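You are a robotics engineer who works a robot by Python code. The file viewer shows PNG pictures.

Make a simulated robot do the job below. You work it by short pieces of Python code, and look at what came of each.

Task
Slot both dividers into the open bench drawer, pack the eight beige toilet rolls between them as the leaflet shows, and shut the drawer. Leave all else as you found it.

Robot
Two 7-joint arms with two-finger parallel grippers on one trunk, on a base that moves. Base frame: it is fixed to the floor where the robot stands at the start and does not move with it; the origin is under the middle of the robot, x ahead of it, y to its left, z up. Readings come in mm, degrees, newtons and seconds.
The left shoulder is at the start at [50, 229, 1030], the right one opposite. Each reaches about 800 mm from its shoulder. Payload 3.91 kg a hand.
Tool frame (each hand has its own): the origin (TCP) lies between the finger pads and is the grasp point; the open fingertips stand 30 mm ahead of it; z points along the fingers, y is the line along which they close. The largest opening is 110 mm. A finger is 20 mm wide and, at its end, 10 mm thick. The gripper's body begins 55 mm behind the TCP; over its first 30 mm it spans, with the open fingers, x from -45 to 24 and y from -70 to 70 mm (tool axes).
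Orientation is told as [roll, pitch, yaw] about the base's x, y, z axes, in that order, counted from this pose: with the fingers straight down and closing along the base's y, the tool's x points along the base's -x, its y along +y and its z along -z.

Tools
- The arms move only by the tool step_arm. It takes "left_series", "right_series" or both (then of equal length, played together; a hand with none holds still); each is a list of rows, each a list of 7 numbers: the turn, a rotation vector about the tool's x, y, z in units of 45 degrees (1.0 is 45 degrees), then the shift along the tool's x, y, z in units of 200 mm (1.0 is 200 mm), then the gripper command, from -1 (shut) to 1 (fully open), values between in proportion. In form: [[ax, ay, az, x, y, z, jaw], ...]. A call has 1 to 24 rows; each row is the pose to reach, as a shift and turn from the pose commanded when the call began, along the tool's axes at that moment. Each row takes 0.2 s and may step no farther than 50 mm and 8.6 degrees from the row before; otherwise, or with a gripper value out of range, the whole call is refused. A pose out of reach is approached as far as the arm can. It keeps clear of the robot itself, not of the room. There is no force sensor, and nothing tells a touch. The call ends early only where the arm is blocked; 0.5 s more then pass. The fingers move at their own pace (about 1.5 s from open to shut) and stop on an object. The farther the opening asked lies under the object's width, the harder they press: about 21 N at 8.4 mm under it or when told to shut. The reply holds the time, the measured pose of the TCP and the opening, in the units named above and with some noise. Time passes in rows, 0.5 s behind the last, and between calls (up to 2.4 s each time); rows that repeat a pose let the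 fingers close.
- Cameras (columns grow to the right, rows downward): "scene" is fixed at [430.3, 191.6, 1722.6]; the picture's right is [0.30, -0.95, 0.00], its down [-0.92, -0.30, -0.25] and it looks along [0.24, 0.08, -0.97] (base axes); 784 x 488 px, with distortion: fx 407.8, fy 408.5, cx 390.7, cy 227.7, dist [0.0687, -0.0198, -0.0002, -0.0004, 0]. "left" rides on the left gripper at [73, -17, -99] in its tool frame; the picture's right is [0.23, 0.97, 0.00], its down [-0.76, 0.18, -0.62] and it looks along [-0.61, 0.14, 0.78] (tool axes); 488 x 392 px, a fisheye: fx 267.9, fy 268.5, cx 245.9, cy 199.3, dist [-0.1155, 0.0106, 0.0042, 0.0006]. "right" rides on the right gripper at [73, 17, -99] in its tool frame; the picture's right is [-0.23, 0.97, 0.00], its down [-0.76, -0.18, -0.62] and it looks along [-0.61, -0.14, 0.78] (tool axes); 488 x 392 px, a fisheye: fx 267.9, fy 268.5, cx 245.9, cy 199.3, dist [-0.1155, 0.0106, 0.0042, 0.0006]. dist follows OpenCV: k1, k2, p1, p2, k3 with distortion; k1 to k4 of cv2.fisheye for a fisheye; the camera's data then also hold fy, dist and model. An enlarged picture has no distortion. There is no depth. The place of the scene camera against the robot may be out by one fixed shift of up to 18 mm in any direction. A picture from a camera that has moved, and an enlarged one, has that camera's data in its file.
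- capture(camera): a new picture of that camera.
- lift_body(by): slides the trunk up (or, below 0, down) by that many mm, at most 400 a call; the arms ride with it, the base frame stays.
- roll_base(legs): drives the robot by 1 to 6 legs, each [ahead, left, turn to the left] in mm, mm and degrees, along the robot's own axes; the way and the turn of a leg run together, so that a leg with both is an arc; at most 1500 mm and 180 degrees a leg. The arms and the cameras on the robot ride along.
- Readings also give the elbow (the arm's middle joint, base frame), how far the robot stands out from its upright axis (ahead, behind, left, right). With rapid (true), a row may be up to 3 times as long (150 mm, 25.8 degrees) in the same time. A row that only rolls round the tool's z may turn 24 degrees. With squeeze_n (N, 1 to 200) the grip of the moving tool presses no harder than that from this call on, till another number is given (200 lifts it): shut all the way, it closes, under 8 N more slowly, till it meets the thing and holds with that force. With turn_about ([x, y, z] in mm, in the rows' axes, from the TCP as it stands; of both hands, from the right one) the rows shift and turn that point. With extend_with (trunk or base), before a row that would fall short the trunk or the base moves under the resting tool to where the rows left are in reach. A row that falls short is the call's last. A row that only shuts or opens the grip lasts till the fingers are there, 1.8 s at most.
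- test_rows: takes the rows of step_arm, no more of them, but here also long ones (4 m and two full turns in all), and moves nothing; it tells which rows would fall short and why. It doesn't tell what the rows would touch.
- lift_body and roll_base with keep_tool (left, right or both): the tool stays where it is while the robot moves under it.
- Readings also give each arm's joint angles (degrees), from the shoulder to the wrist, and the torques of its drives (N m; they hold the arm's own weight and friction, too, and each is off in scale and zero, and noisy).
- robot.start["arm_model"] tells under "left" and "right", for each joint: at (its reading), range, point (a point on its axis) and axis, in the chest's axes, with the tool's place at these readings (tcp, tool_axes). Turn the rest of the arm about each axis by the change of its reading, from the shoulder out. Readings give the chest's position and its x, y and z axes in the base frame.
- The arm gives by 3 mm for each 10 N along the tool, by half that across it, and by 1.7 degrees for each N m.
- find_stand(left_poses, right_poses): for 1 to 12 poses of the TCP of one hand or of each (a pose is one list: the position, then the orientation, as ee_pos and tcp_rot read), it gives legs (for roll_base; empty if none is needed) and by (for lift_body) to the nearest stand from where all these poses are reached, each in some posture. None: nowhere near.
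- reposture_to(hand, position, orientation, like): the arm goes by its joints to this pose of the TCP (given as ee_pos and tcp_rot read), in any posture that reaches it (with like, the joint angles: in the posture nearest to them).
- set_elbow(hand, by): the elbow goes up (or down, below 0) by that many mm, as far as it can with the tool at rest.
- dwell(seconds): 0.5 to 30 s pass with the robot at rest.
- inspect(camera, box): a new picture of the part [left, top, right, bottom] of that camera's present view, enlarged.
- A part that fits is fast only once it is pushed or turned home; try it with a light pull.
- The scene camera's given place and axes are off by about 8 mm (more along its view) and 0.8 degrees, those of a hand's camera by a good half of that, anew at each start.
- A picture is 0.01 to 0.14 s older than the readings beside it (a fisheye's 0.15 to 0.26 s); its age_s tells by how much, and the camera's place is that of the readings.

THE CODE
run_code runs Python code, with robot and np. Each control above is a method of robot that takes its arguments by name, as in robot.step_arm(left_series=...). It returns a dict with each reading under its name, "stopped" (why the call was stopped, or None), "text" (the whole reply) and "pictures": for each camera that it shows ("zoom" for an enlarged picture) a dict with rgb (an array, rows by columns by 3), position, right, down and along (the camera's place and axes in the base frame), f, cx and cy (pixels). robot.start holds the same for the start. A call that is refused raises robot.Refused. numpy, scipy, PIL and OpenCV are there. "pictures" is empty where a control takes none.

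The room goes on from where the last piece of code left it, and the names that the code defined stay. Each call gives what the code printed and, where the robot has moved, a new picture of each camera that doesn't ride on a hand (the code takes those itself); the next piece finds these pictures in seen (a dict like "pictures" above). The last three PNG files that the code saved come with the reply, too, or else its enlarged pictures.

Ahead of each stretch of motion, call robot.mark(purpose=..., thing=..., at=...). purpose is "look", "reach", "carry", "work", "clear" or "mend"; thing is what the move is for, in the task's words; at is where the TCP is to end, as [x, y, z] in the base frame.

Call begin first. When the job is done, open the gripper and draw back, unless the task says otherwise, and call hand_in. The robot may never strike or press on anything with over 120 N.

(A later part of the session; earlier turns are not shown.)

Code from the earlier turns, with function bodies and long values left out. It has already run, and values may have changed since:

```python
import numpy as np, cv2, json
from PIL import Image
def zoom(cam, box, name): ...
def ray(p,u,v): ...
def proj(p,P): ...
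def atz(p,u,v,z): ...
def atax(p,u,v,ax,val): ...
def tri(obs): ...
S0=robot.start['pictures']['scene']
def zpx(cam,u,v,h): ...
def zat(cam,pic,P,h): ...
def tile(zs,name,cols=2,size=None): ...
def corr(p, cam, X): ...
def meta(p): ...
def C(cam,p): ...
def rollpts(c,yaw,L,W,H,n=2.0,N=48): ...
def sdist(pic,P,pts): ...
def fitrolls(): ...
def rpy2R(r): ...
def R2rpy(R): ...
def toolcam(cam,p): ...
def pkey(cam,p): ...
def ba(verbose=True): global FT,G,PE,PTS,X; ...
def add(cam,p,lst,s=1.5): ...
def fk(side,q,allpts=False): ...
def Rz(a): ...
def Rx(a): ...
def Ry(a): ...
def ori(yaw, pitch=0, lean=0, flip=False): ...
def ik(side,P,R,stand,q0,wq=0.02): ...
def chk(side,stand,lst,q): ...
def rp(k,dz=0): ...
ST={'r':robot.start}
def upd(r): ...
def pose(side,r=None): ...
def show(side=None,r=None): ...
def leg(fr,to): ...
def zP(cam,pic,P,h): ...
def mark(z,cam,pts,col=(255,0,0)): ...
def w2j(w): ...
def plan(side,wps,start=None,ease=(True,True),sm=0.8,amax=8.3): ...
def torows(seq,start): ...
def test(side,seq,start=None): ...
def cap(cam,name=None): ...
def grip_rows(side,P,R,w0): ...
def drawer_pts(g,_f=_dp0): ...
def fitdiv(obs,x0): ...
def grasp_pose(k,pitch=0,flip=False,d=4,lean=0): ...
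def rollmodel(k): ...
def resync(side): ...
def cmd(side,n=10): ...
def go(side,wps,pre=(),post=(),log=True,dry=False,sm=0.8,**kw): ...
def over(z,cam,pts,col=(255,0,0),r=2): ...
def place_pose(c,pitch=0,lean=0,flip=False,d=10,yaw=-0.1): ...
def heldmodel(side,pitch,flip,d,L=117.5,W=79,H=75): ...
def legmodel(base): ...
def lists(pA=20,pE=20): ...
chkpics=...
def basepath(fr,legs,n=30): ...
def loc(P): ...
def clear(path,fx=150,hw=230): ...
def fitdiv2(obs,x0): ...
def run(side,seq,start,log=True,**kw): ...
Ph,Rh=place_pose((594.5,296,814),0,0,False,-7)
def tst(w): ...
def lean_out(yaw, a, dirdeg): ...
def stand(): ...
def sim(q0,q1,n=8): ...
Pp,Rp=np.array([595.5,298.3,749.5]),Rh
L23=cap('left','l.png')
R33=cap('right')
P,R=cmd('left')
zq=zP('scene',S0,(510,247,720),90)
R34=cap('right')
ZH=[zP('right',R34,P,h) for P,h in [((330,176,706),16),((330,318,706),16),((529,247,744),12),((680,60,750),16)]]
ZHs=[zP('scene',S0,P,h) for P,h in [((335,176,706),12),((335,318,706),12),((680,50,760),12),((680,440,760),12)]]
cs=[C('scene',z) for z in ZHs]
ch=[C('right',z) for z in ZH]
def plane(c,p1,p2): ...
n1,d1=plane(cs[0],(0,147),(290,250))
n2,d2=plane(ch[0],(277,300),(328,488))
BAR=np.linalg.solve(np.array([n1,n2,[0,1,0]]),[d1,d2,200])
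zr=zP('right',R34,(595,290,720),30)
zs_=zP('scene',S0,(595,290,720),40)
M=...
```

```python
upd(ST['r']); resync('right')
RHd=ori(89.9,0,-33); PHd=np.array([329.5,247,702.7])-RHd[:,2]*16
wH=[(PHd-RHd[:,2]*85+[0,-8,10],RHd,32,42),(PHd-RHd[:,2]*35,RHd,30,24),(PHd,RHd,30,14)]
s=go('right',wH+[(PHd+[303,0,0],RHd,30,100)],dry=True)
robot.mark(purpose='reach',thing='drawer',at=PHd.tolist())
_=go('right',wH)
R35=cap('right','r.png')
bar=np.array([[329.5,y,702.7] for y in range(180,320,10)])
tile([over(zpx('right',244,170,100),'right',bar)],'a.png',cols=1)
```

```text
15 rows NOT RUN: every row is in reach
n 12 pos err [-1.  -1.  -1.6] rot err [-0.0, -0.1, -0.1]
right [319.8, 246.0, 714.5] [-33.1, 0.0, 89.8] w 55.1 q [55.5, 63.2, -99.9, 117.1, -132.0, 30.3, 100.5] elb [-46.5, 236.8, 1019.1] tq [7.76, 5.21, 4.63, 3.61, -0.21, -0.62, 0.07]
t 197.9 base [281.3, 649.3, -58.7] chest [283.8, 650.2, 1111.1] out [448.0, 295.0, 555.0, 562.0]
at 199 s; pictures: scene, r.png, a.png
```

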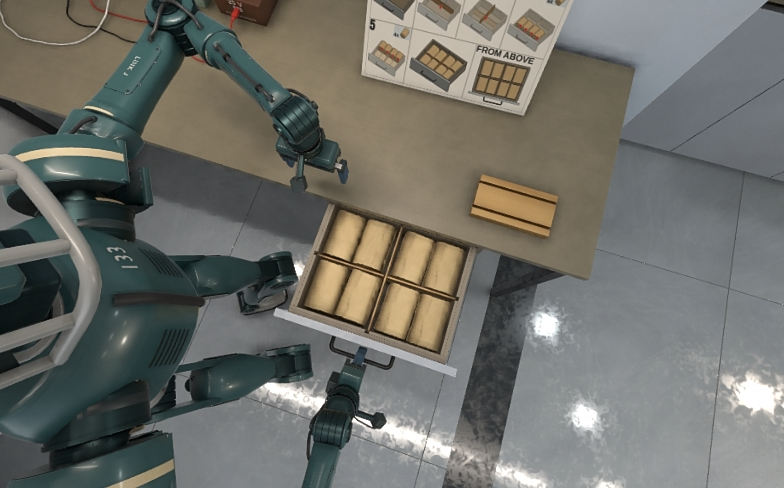

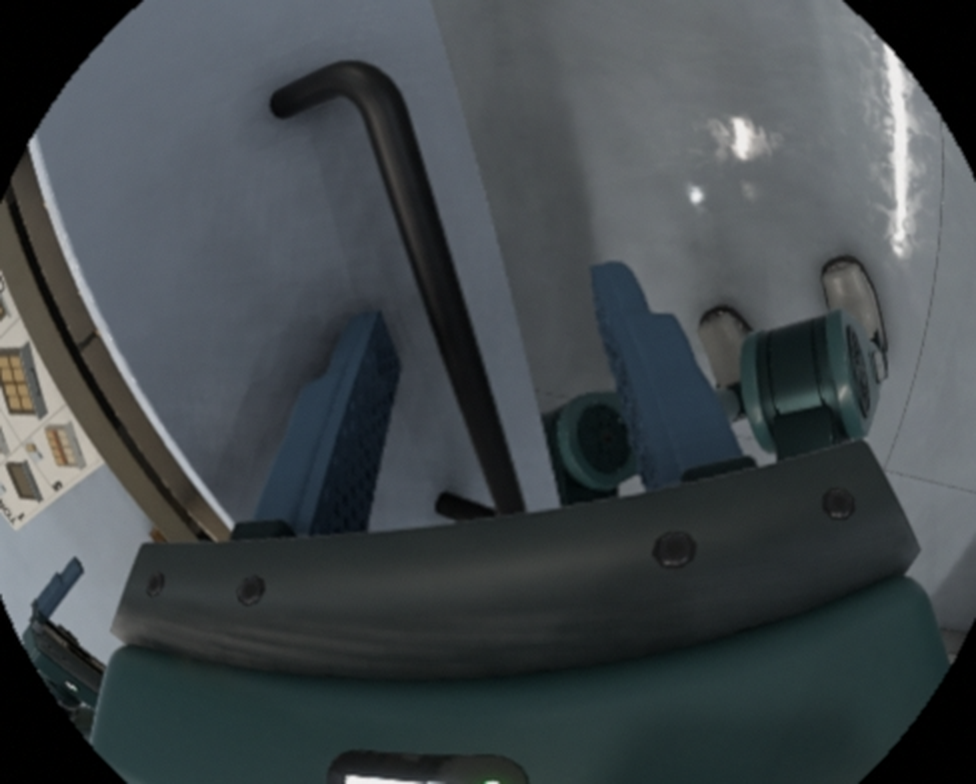

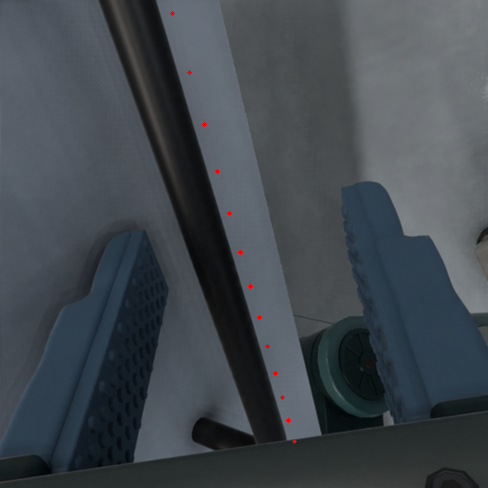

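```python
c=C('right',R35); zc=zpx('right',244,170,100); cz=C('right',zc)
b=[atz(cz,u,v,702.7) for u,v in [(128,0),(205,230),(270,440)]]; print('bar now',b)
bx=float(np.mean([p[0] for p in b]))
zp=zP('scene',S0,(375,40,767),12); 
Image.fromarray(zp['rgb']).save('a.png')
PHd=np.array([bx,247,702.7])-RHd[:,2]*16
robot.mark(purpose='reach',thing='drawer',at=PHd.tolist())
_=go('right',[(PHd,RHd,30,8)],post=[-1.0,-1.0],squeeze_n=15)
TR=301.3-(bx-329.5); print('left to go',TR)
if 5<ST['r']['right_grip_width']<14:
    robot.mark(purpose='work',thing='drawer',at=(PHd+[TR,0,0]).tolist())
    _=go('right',[(PHd+[20,0,0],RHd,None,12),(PHd+[TR-40,-0.35,0],RHd,None,24),(PHd+[TR-10,-0.4,0],RHd,None,10)],log=False)
    R36=cap('right','r.png')
    tile([zP('scene',S0,(660,45,767),12),zP('scene',S0,(660,455,767),12)],'a.png')
```

```text
bar now [array([338.9, 186.9, 702.7]), array([338.3, 235.2, 702.7]), array([339.7, 314.8, 702.7])]
n 5 pos err [-0.6  0.1 -0.2] rot err [-0.1, 0.1, 0.2]
right [329.6, 247.1, 715.9] [-32.9, 0.1, 90.1] w 9.8 q [58.1, 61.5, -101.8, 117.0, -132.3, 31.1, 102.4] elb [-37.7, 235.3, 1021.1] tq [7.46, 4.33, 4.48, 3.18, -0.06, -0.46, 0.33]
t 201.6 base [281.3, 649.3, -58.7] chest [284.6, 648.8, 1109.6] out [448.0, 295.0, 555.0, 557.0]
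left to go 291.83981690298344
n 16 pos err [ 0.5  0.3 -0.2] rot err [0.1, -0.1, 0.3]
right [612.6, 246.9, 715.9] [-33.1, -0.1, 90.2] w 9.8 q [63.4, 11.1, -95.0, 71.6, -117.7, 40.2, 99.5] elb [225.1, 230.5, 968.4] tq [14.37, 1.26, 5.91, 1.78, -0.3, -0.16, 0.33]
t 205.8 base [281.3, 649.3, -58.7] chest [284.7, 648.9, 1110.0] out [562.0, 295.0, 555.0, 333.0]
at 206 s; pictures: scene, r.png, a.png
```

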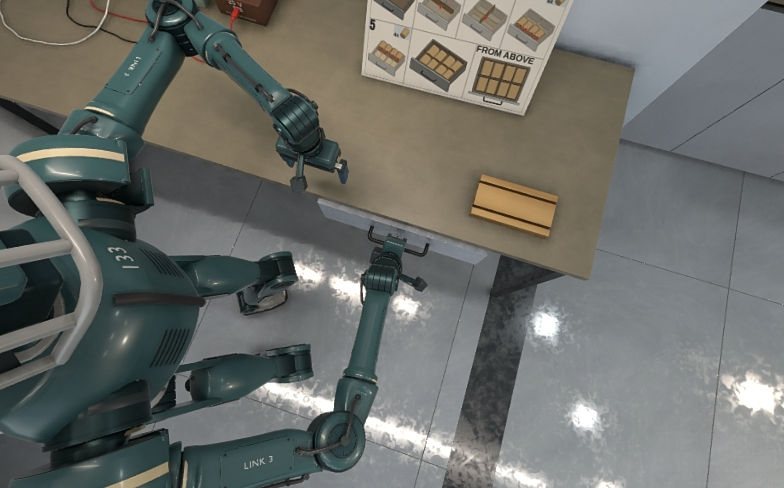

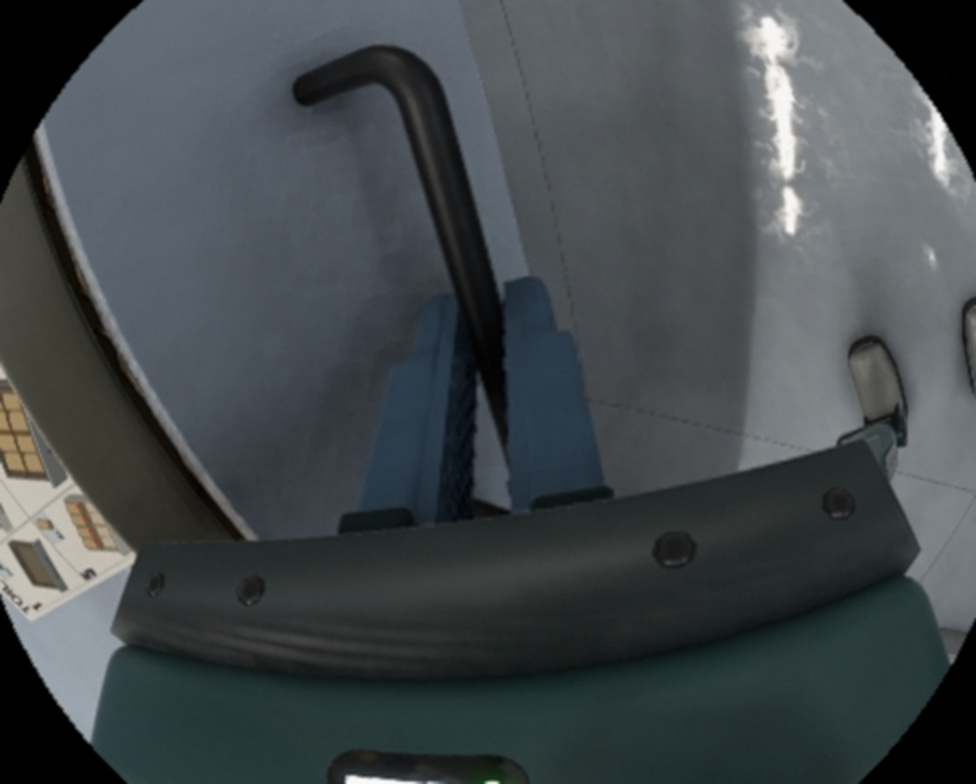

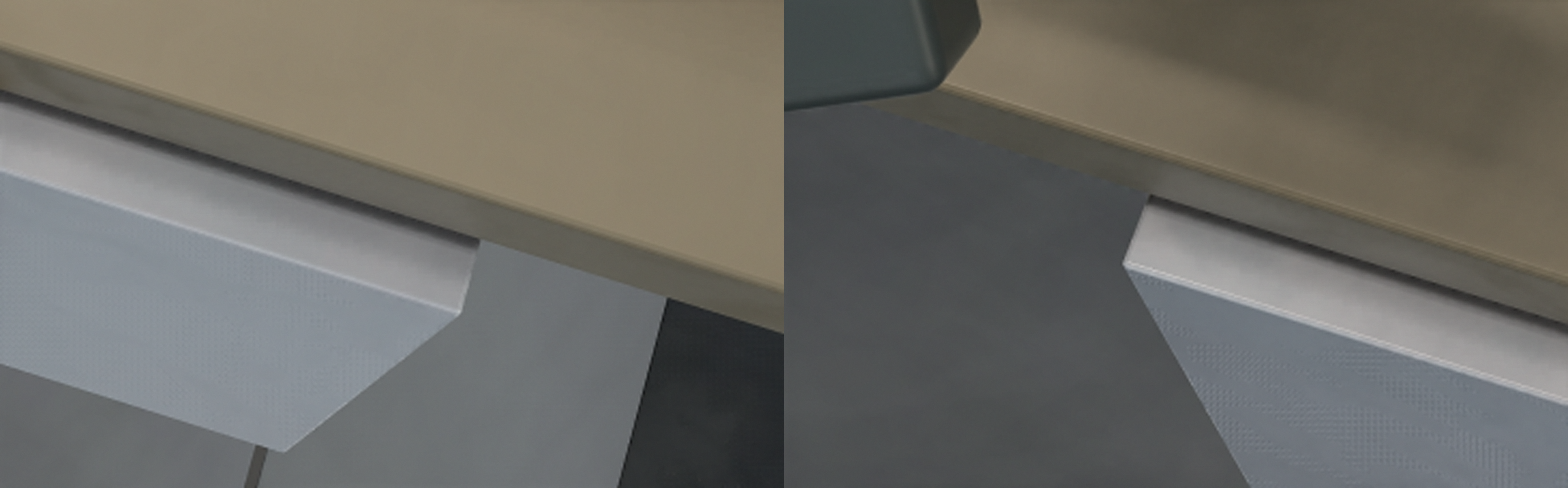

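```python
z0=zP('scene',S0,(660,45,767),12); print('front now',atz(C('scene',z0),461,313,767))
P,R=cmd('right')
_=go('right',[(P+[13.5,0,0],R,None,4)],log=False)
z1=zP('scene',S0,(660,45,767),12); z2=zP('scene',S0,(660,455,767),12)
tile([z1,z2],'a.png')
```

```text
front now [653.7  32.  767. ]
n 5 pos err [-0.8  0.4  0.3] rot err [-0.0, 0.2, 0.4]
right [624.8, 247.0, 716.4] [-32.8, 0.0, 90.3] w 9.8 q [63.4, 8.7, -94.6, 68.3, -116.6, 40.4, 98.1] elb [232.9, 237.6, 972.9] tq [15.41, -0.01, 5.98, 1.64, -0.38, -0.84, 0.36]
t 207.1 base [281.2, 649.3, -58.7] chest [284.3, 649.0, 1110.0] out [568.0, 295.0, 555.0, 320.0]
at 207 s; pictures: scene, a.png
```

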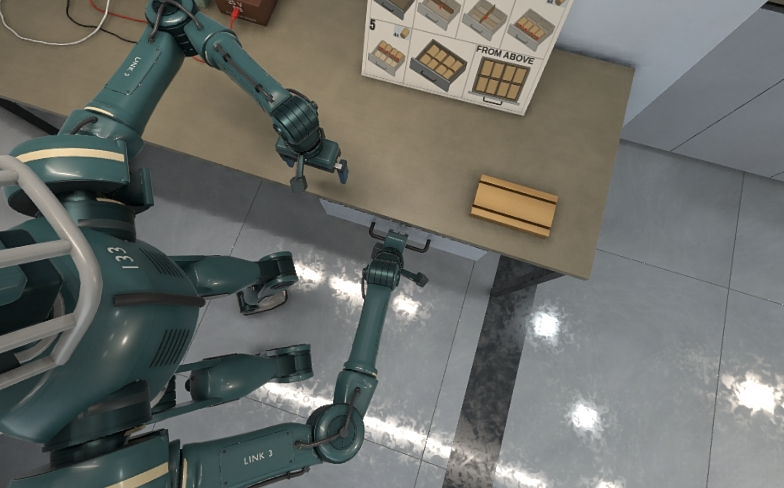

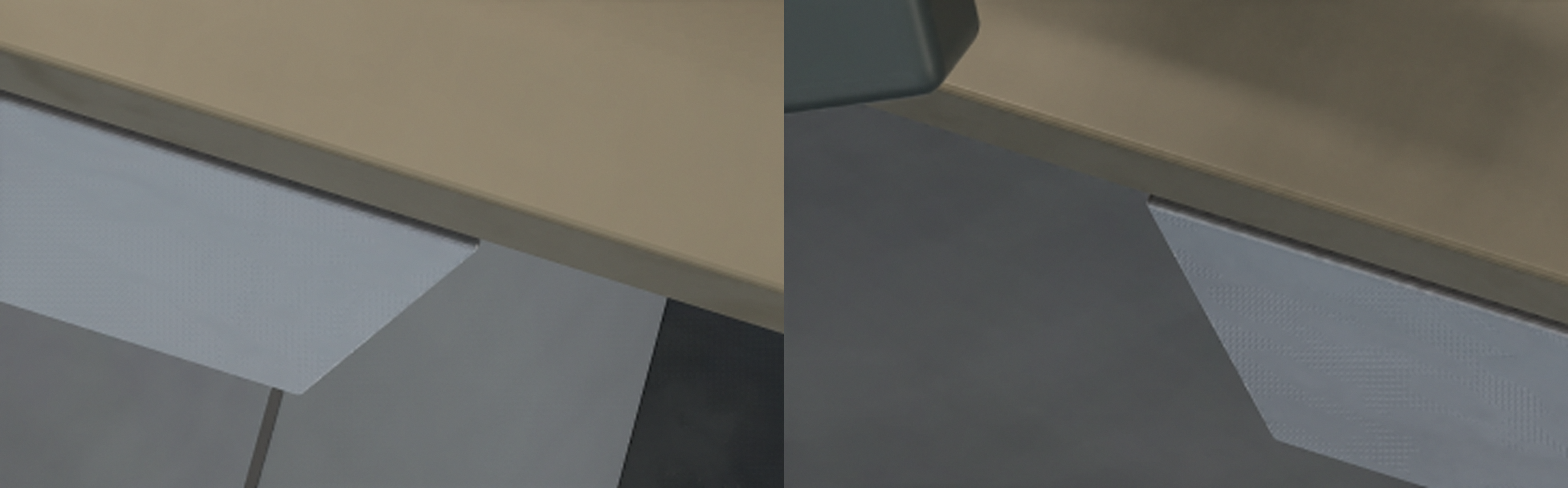

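```python
print('front now',atz(C('scene',z1),479,246,767),'bench edge',atz(C('scene',z1),490,205,800))
P,R=cmd('right'); P1=P+[-2,0,0]
robot.mark(purpose='clear',thing='drawer',at=(P1-R[:,2]*130+[-30,0,0]).tolist())
_=go('right',[(P1-R[:,2]*40,R,None,16),(P1-R[:,2]*130+[-30,0,0],R,110,28)],pre=[(P1,R,w2j(18)),(P1,R,w2j(27))],post=[1.0],log=False)
z1=zP('scene',S0,(660,45,767),12); z2=zP('scene',S0,(660,455,767),12)
tile([z1,z2],'a.png')
Sn=cap('scene'); tile([S0['rgb'],Sn['rgb']],'b.png'); R37=cap('right','r.png')
```

```text
front now [664.8  32.  767. ] bench edge [662.9  37.6 800. ]
n 11 pos err [-1.2 -0.3  0.1] rot err [0.1, -0.0, -0.0]
right [521.6, 246.4, 825.2] [-33.0, -0.1, 89.9] w 109.5 q [71.8, 31.7, -91.2, 103.8, -118.0, 51.7, 109.2] elb [126.8, 187.3, 1024.5] tq [13.13, 1.43, 6.5, 2.49, -0.17, -0.52, 0.01]
t 209.9 base [281.3, 649.3, -58.7] chest [283.2, 649.2, 1110.0] out [515.0, 295.0, 555.0, 431.0]
at 210 s; pictures: scene, a.png, b.png, r.png
```

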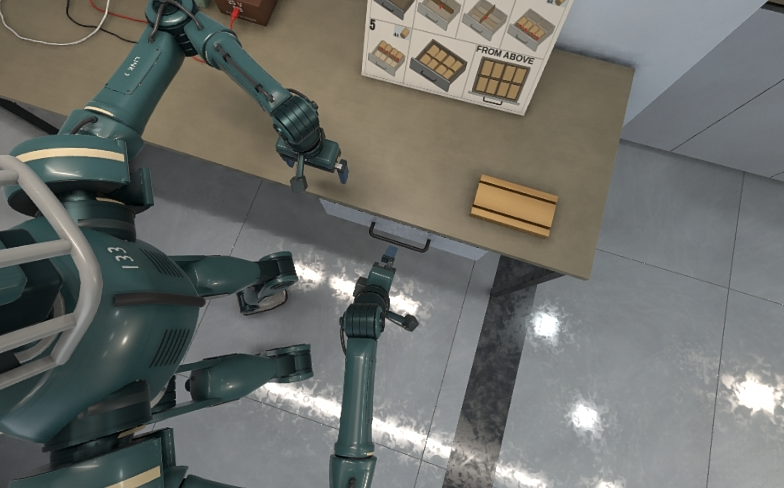

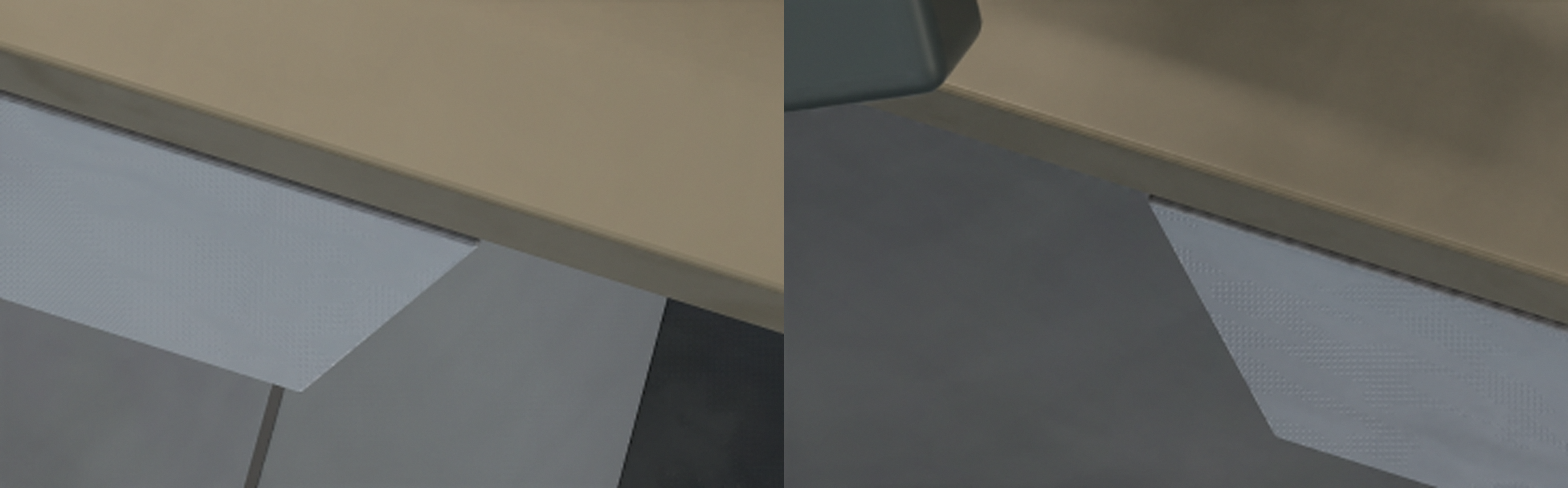

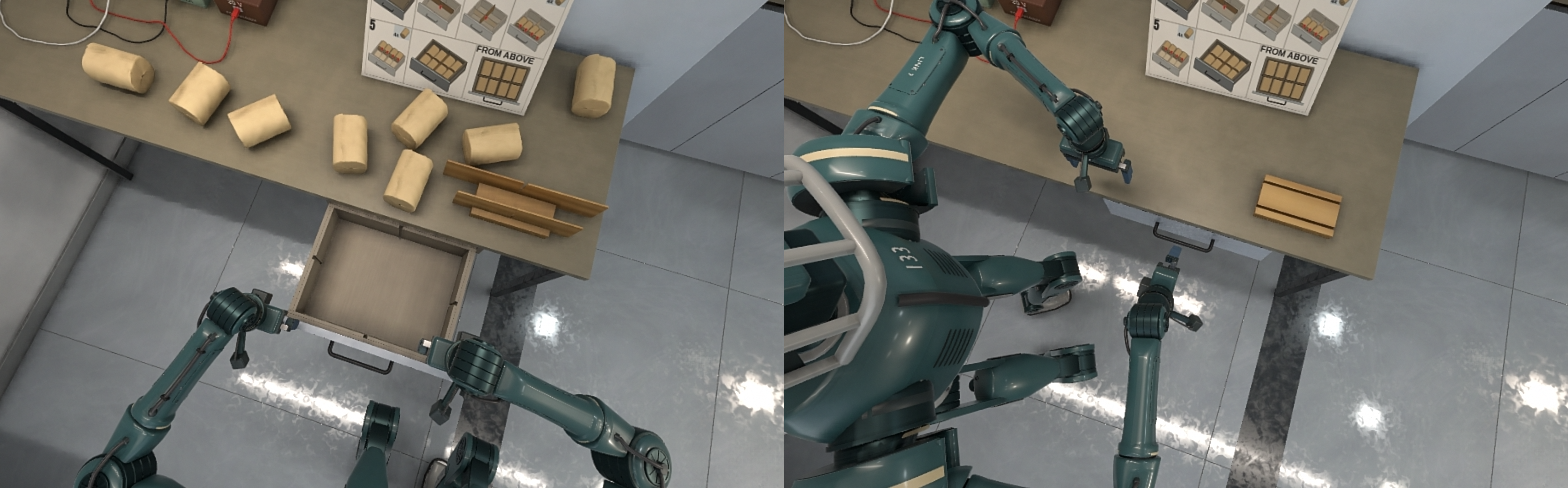

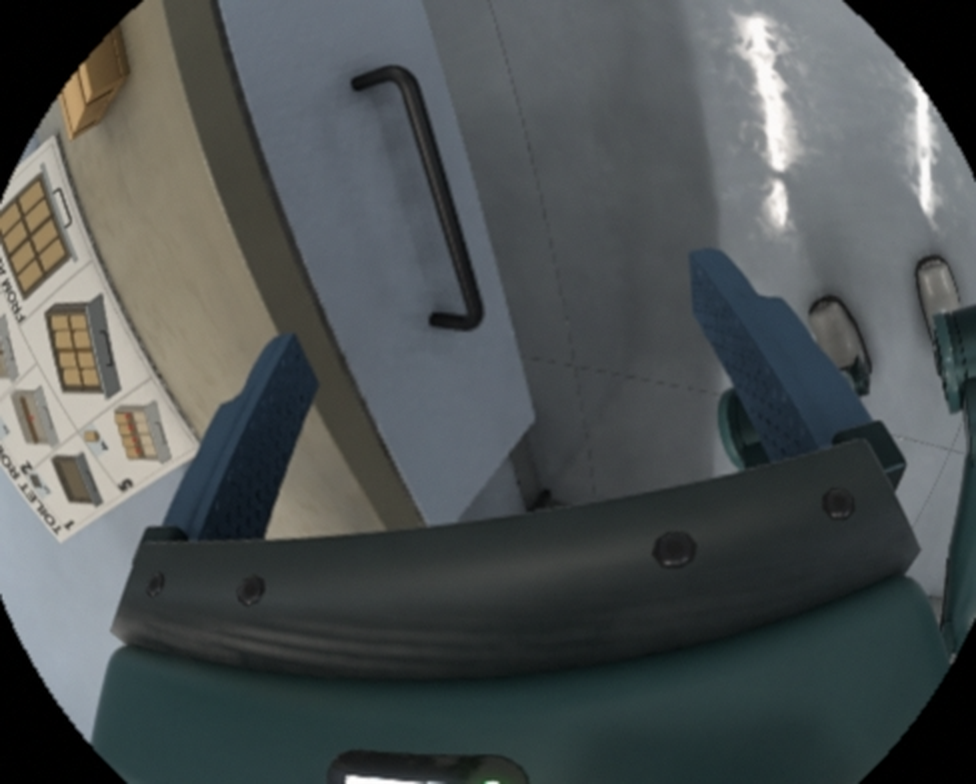

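Request:
hand_in()

```text
Handed in.
```

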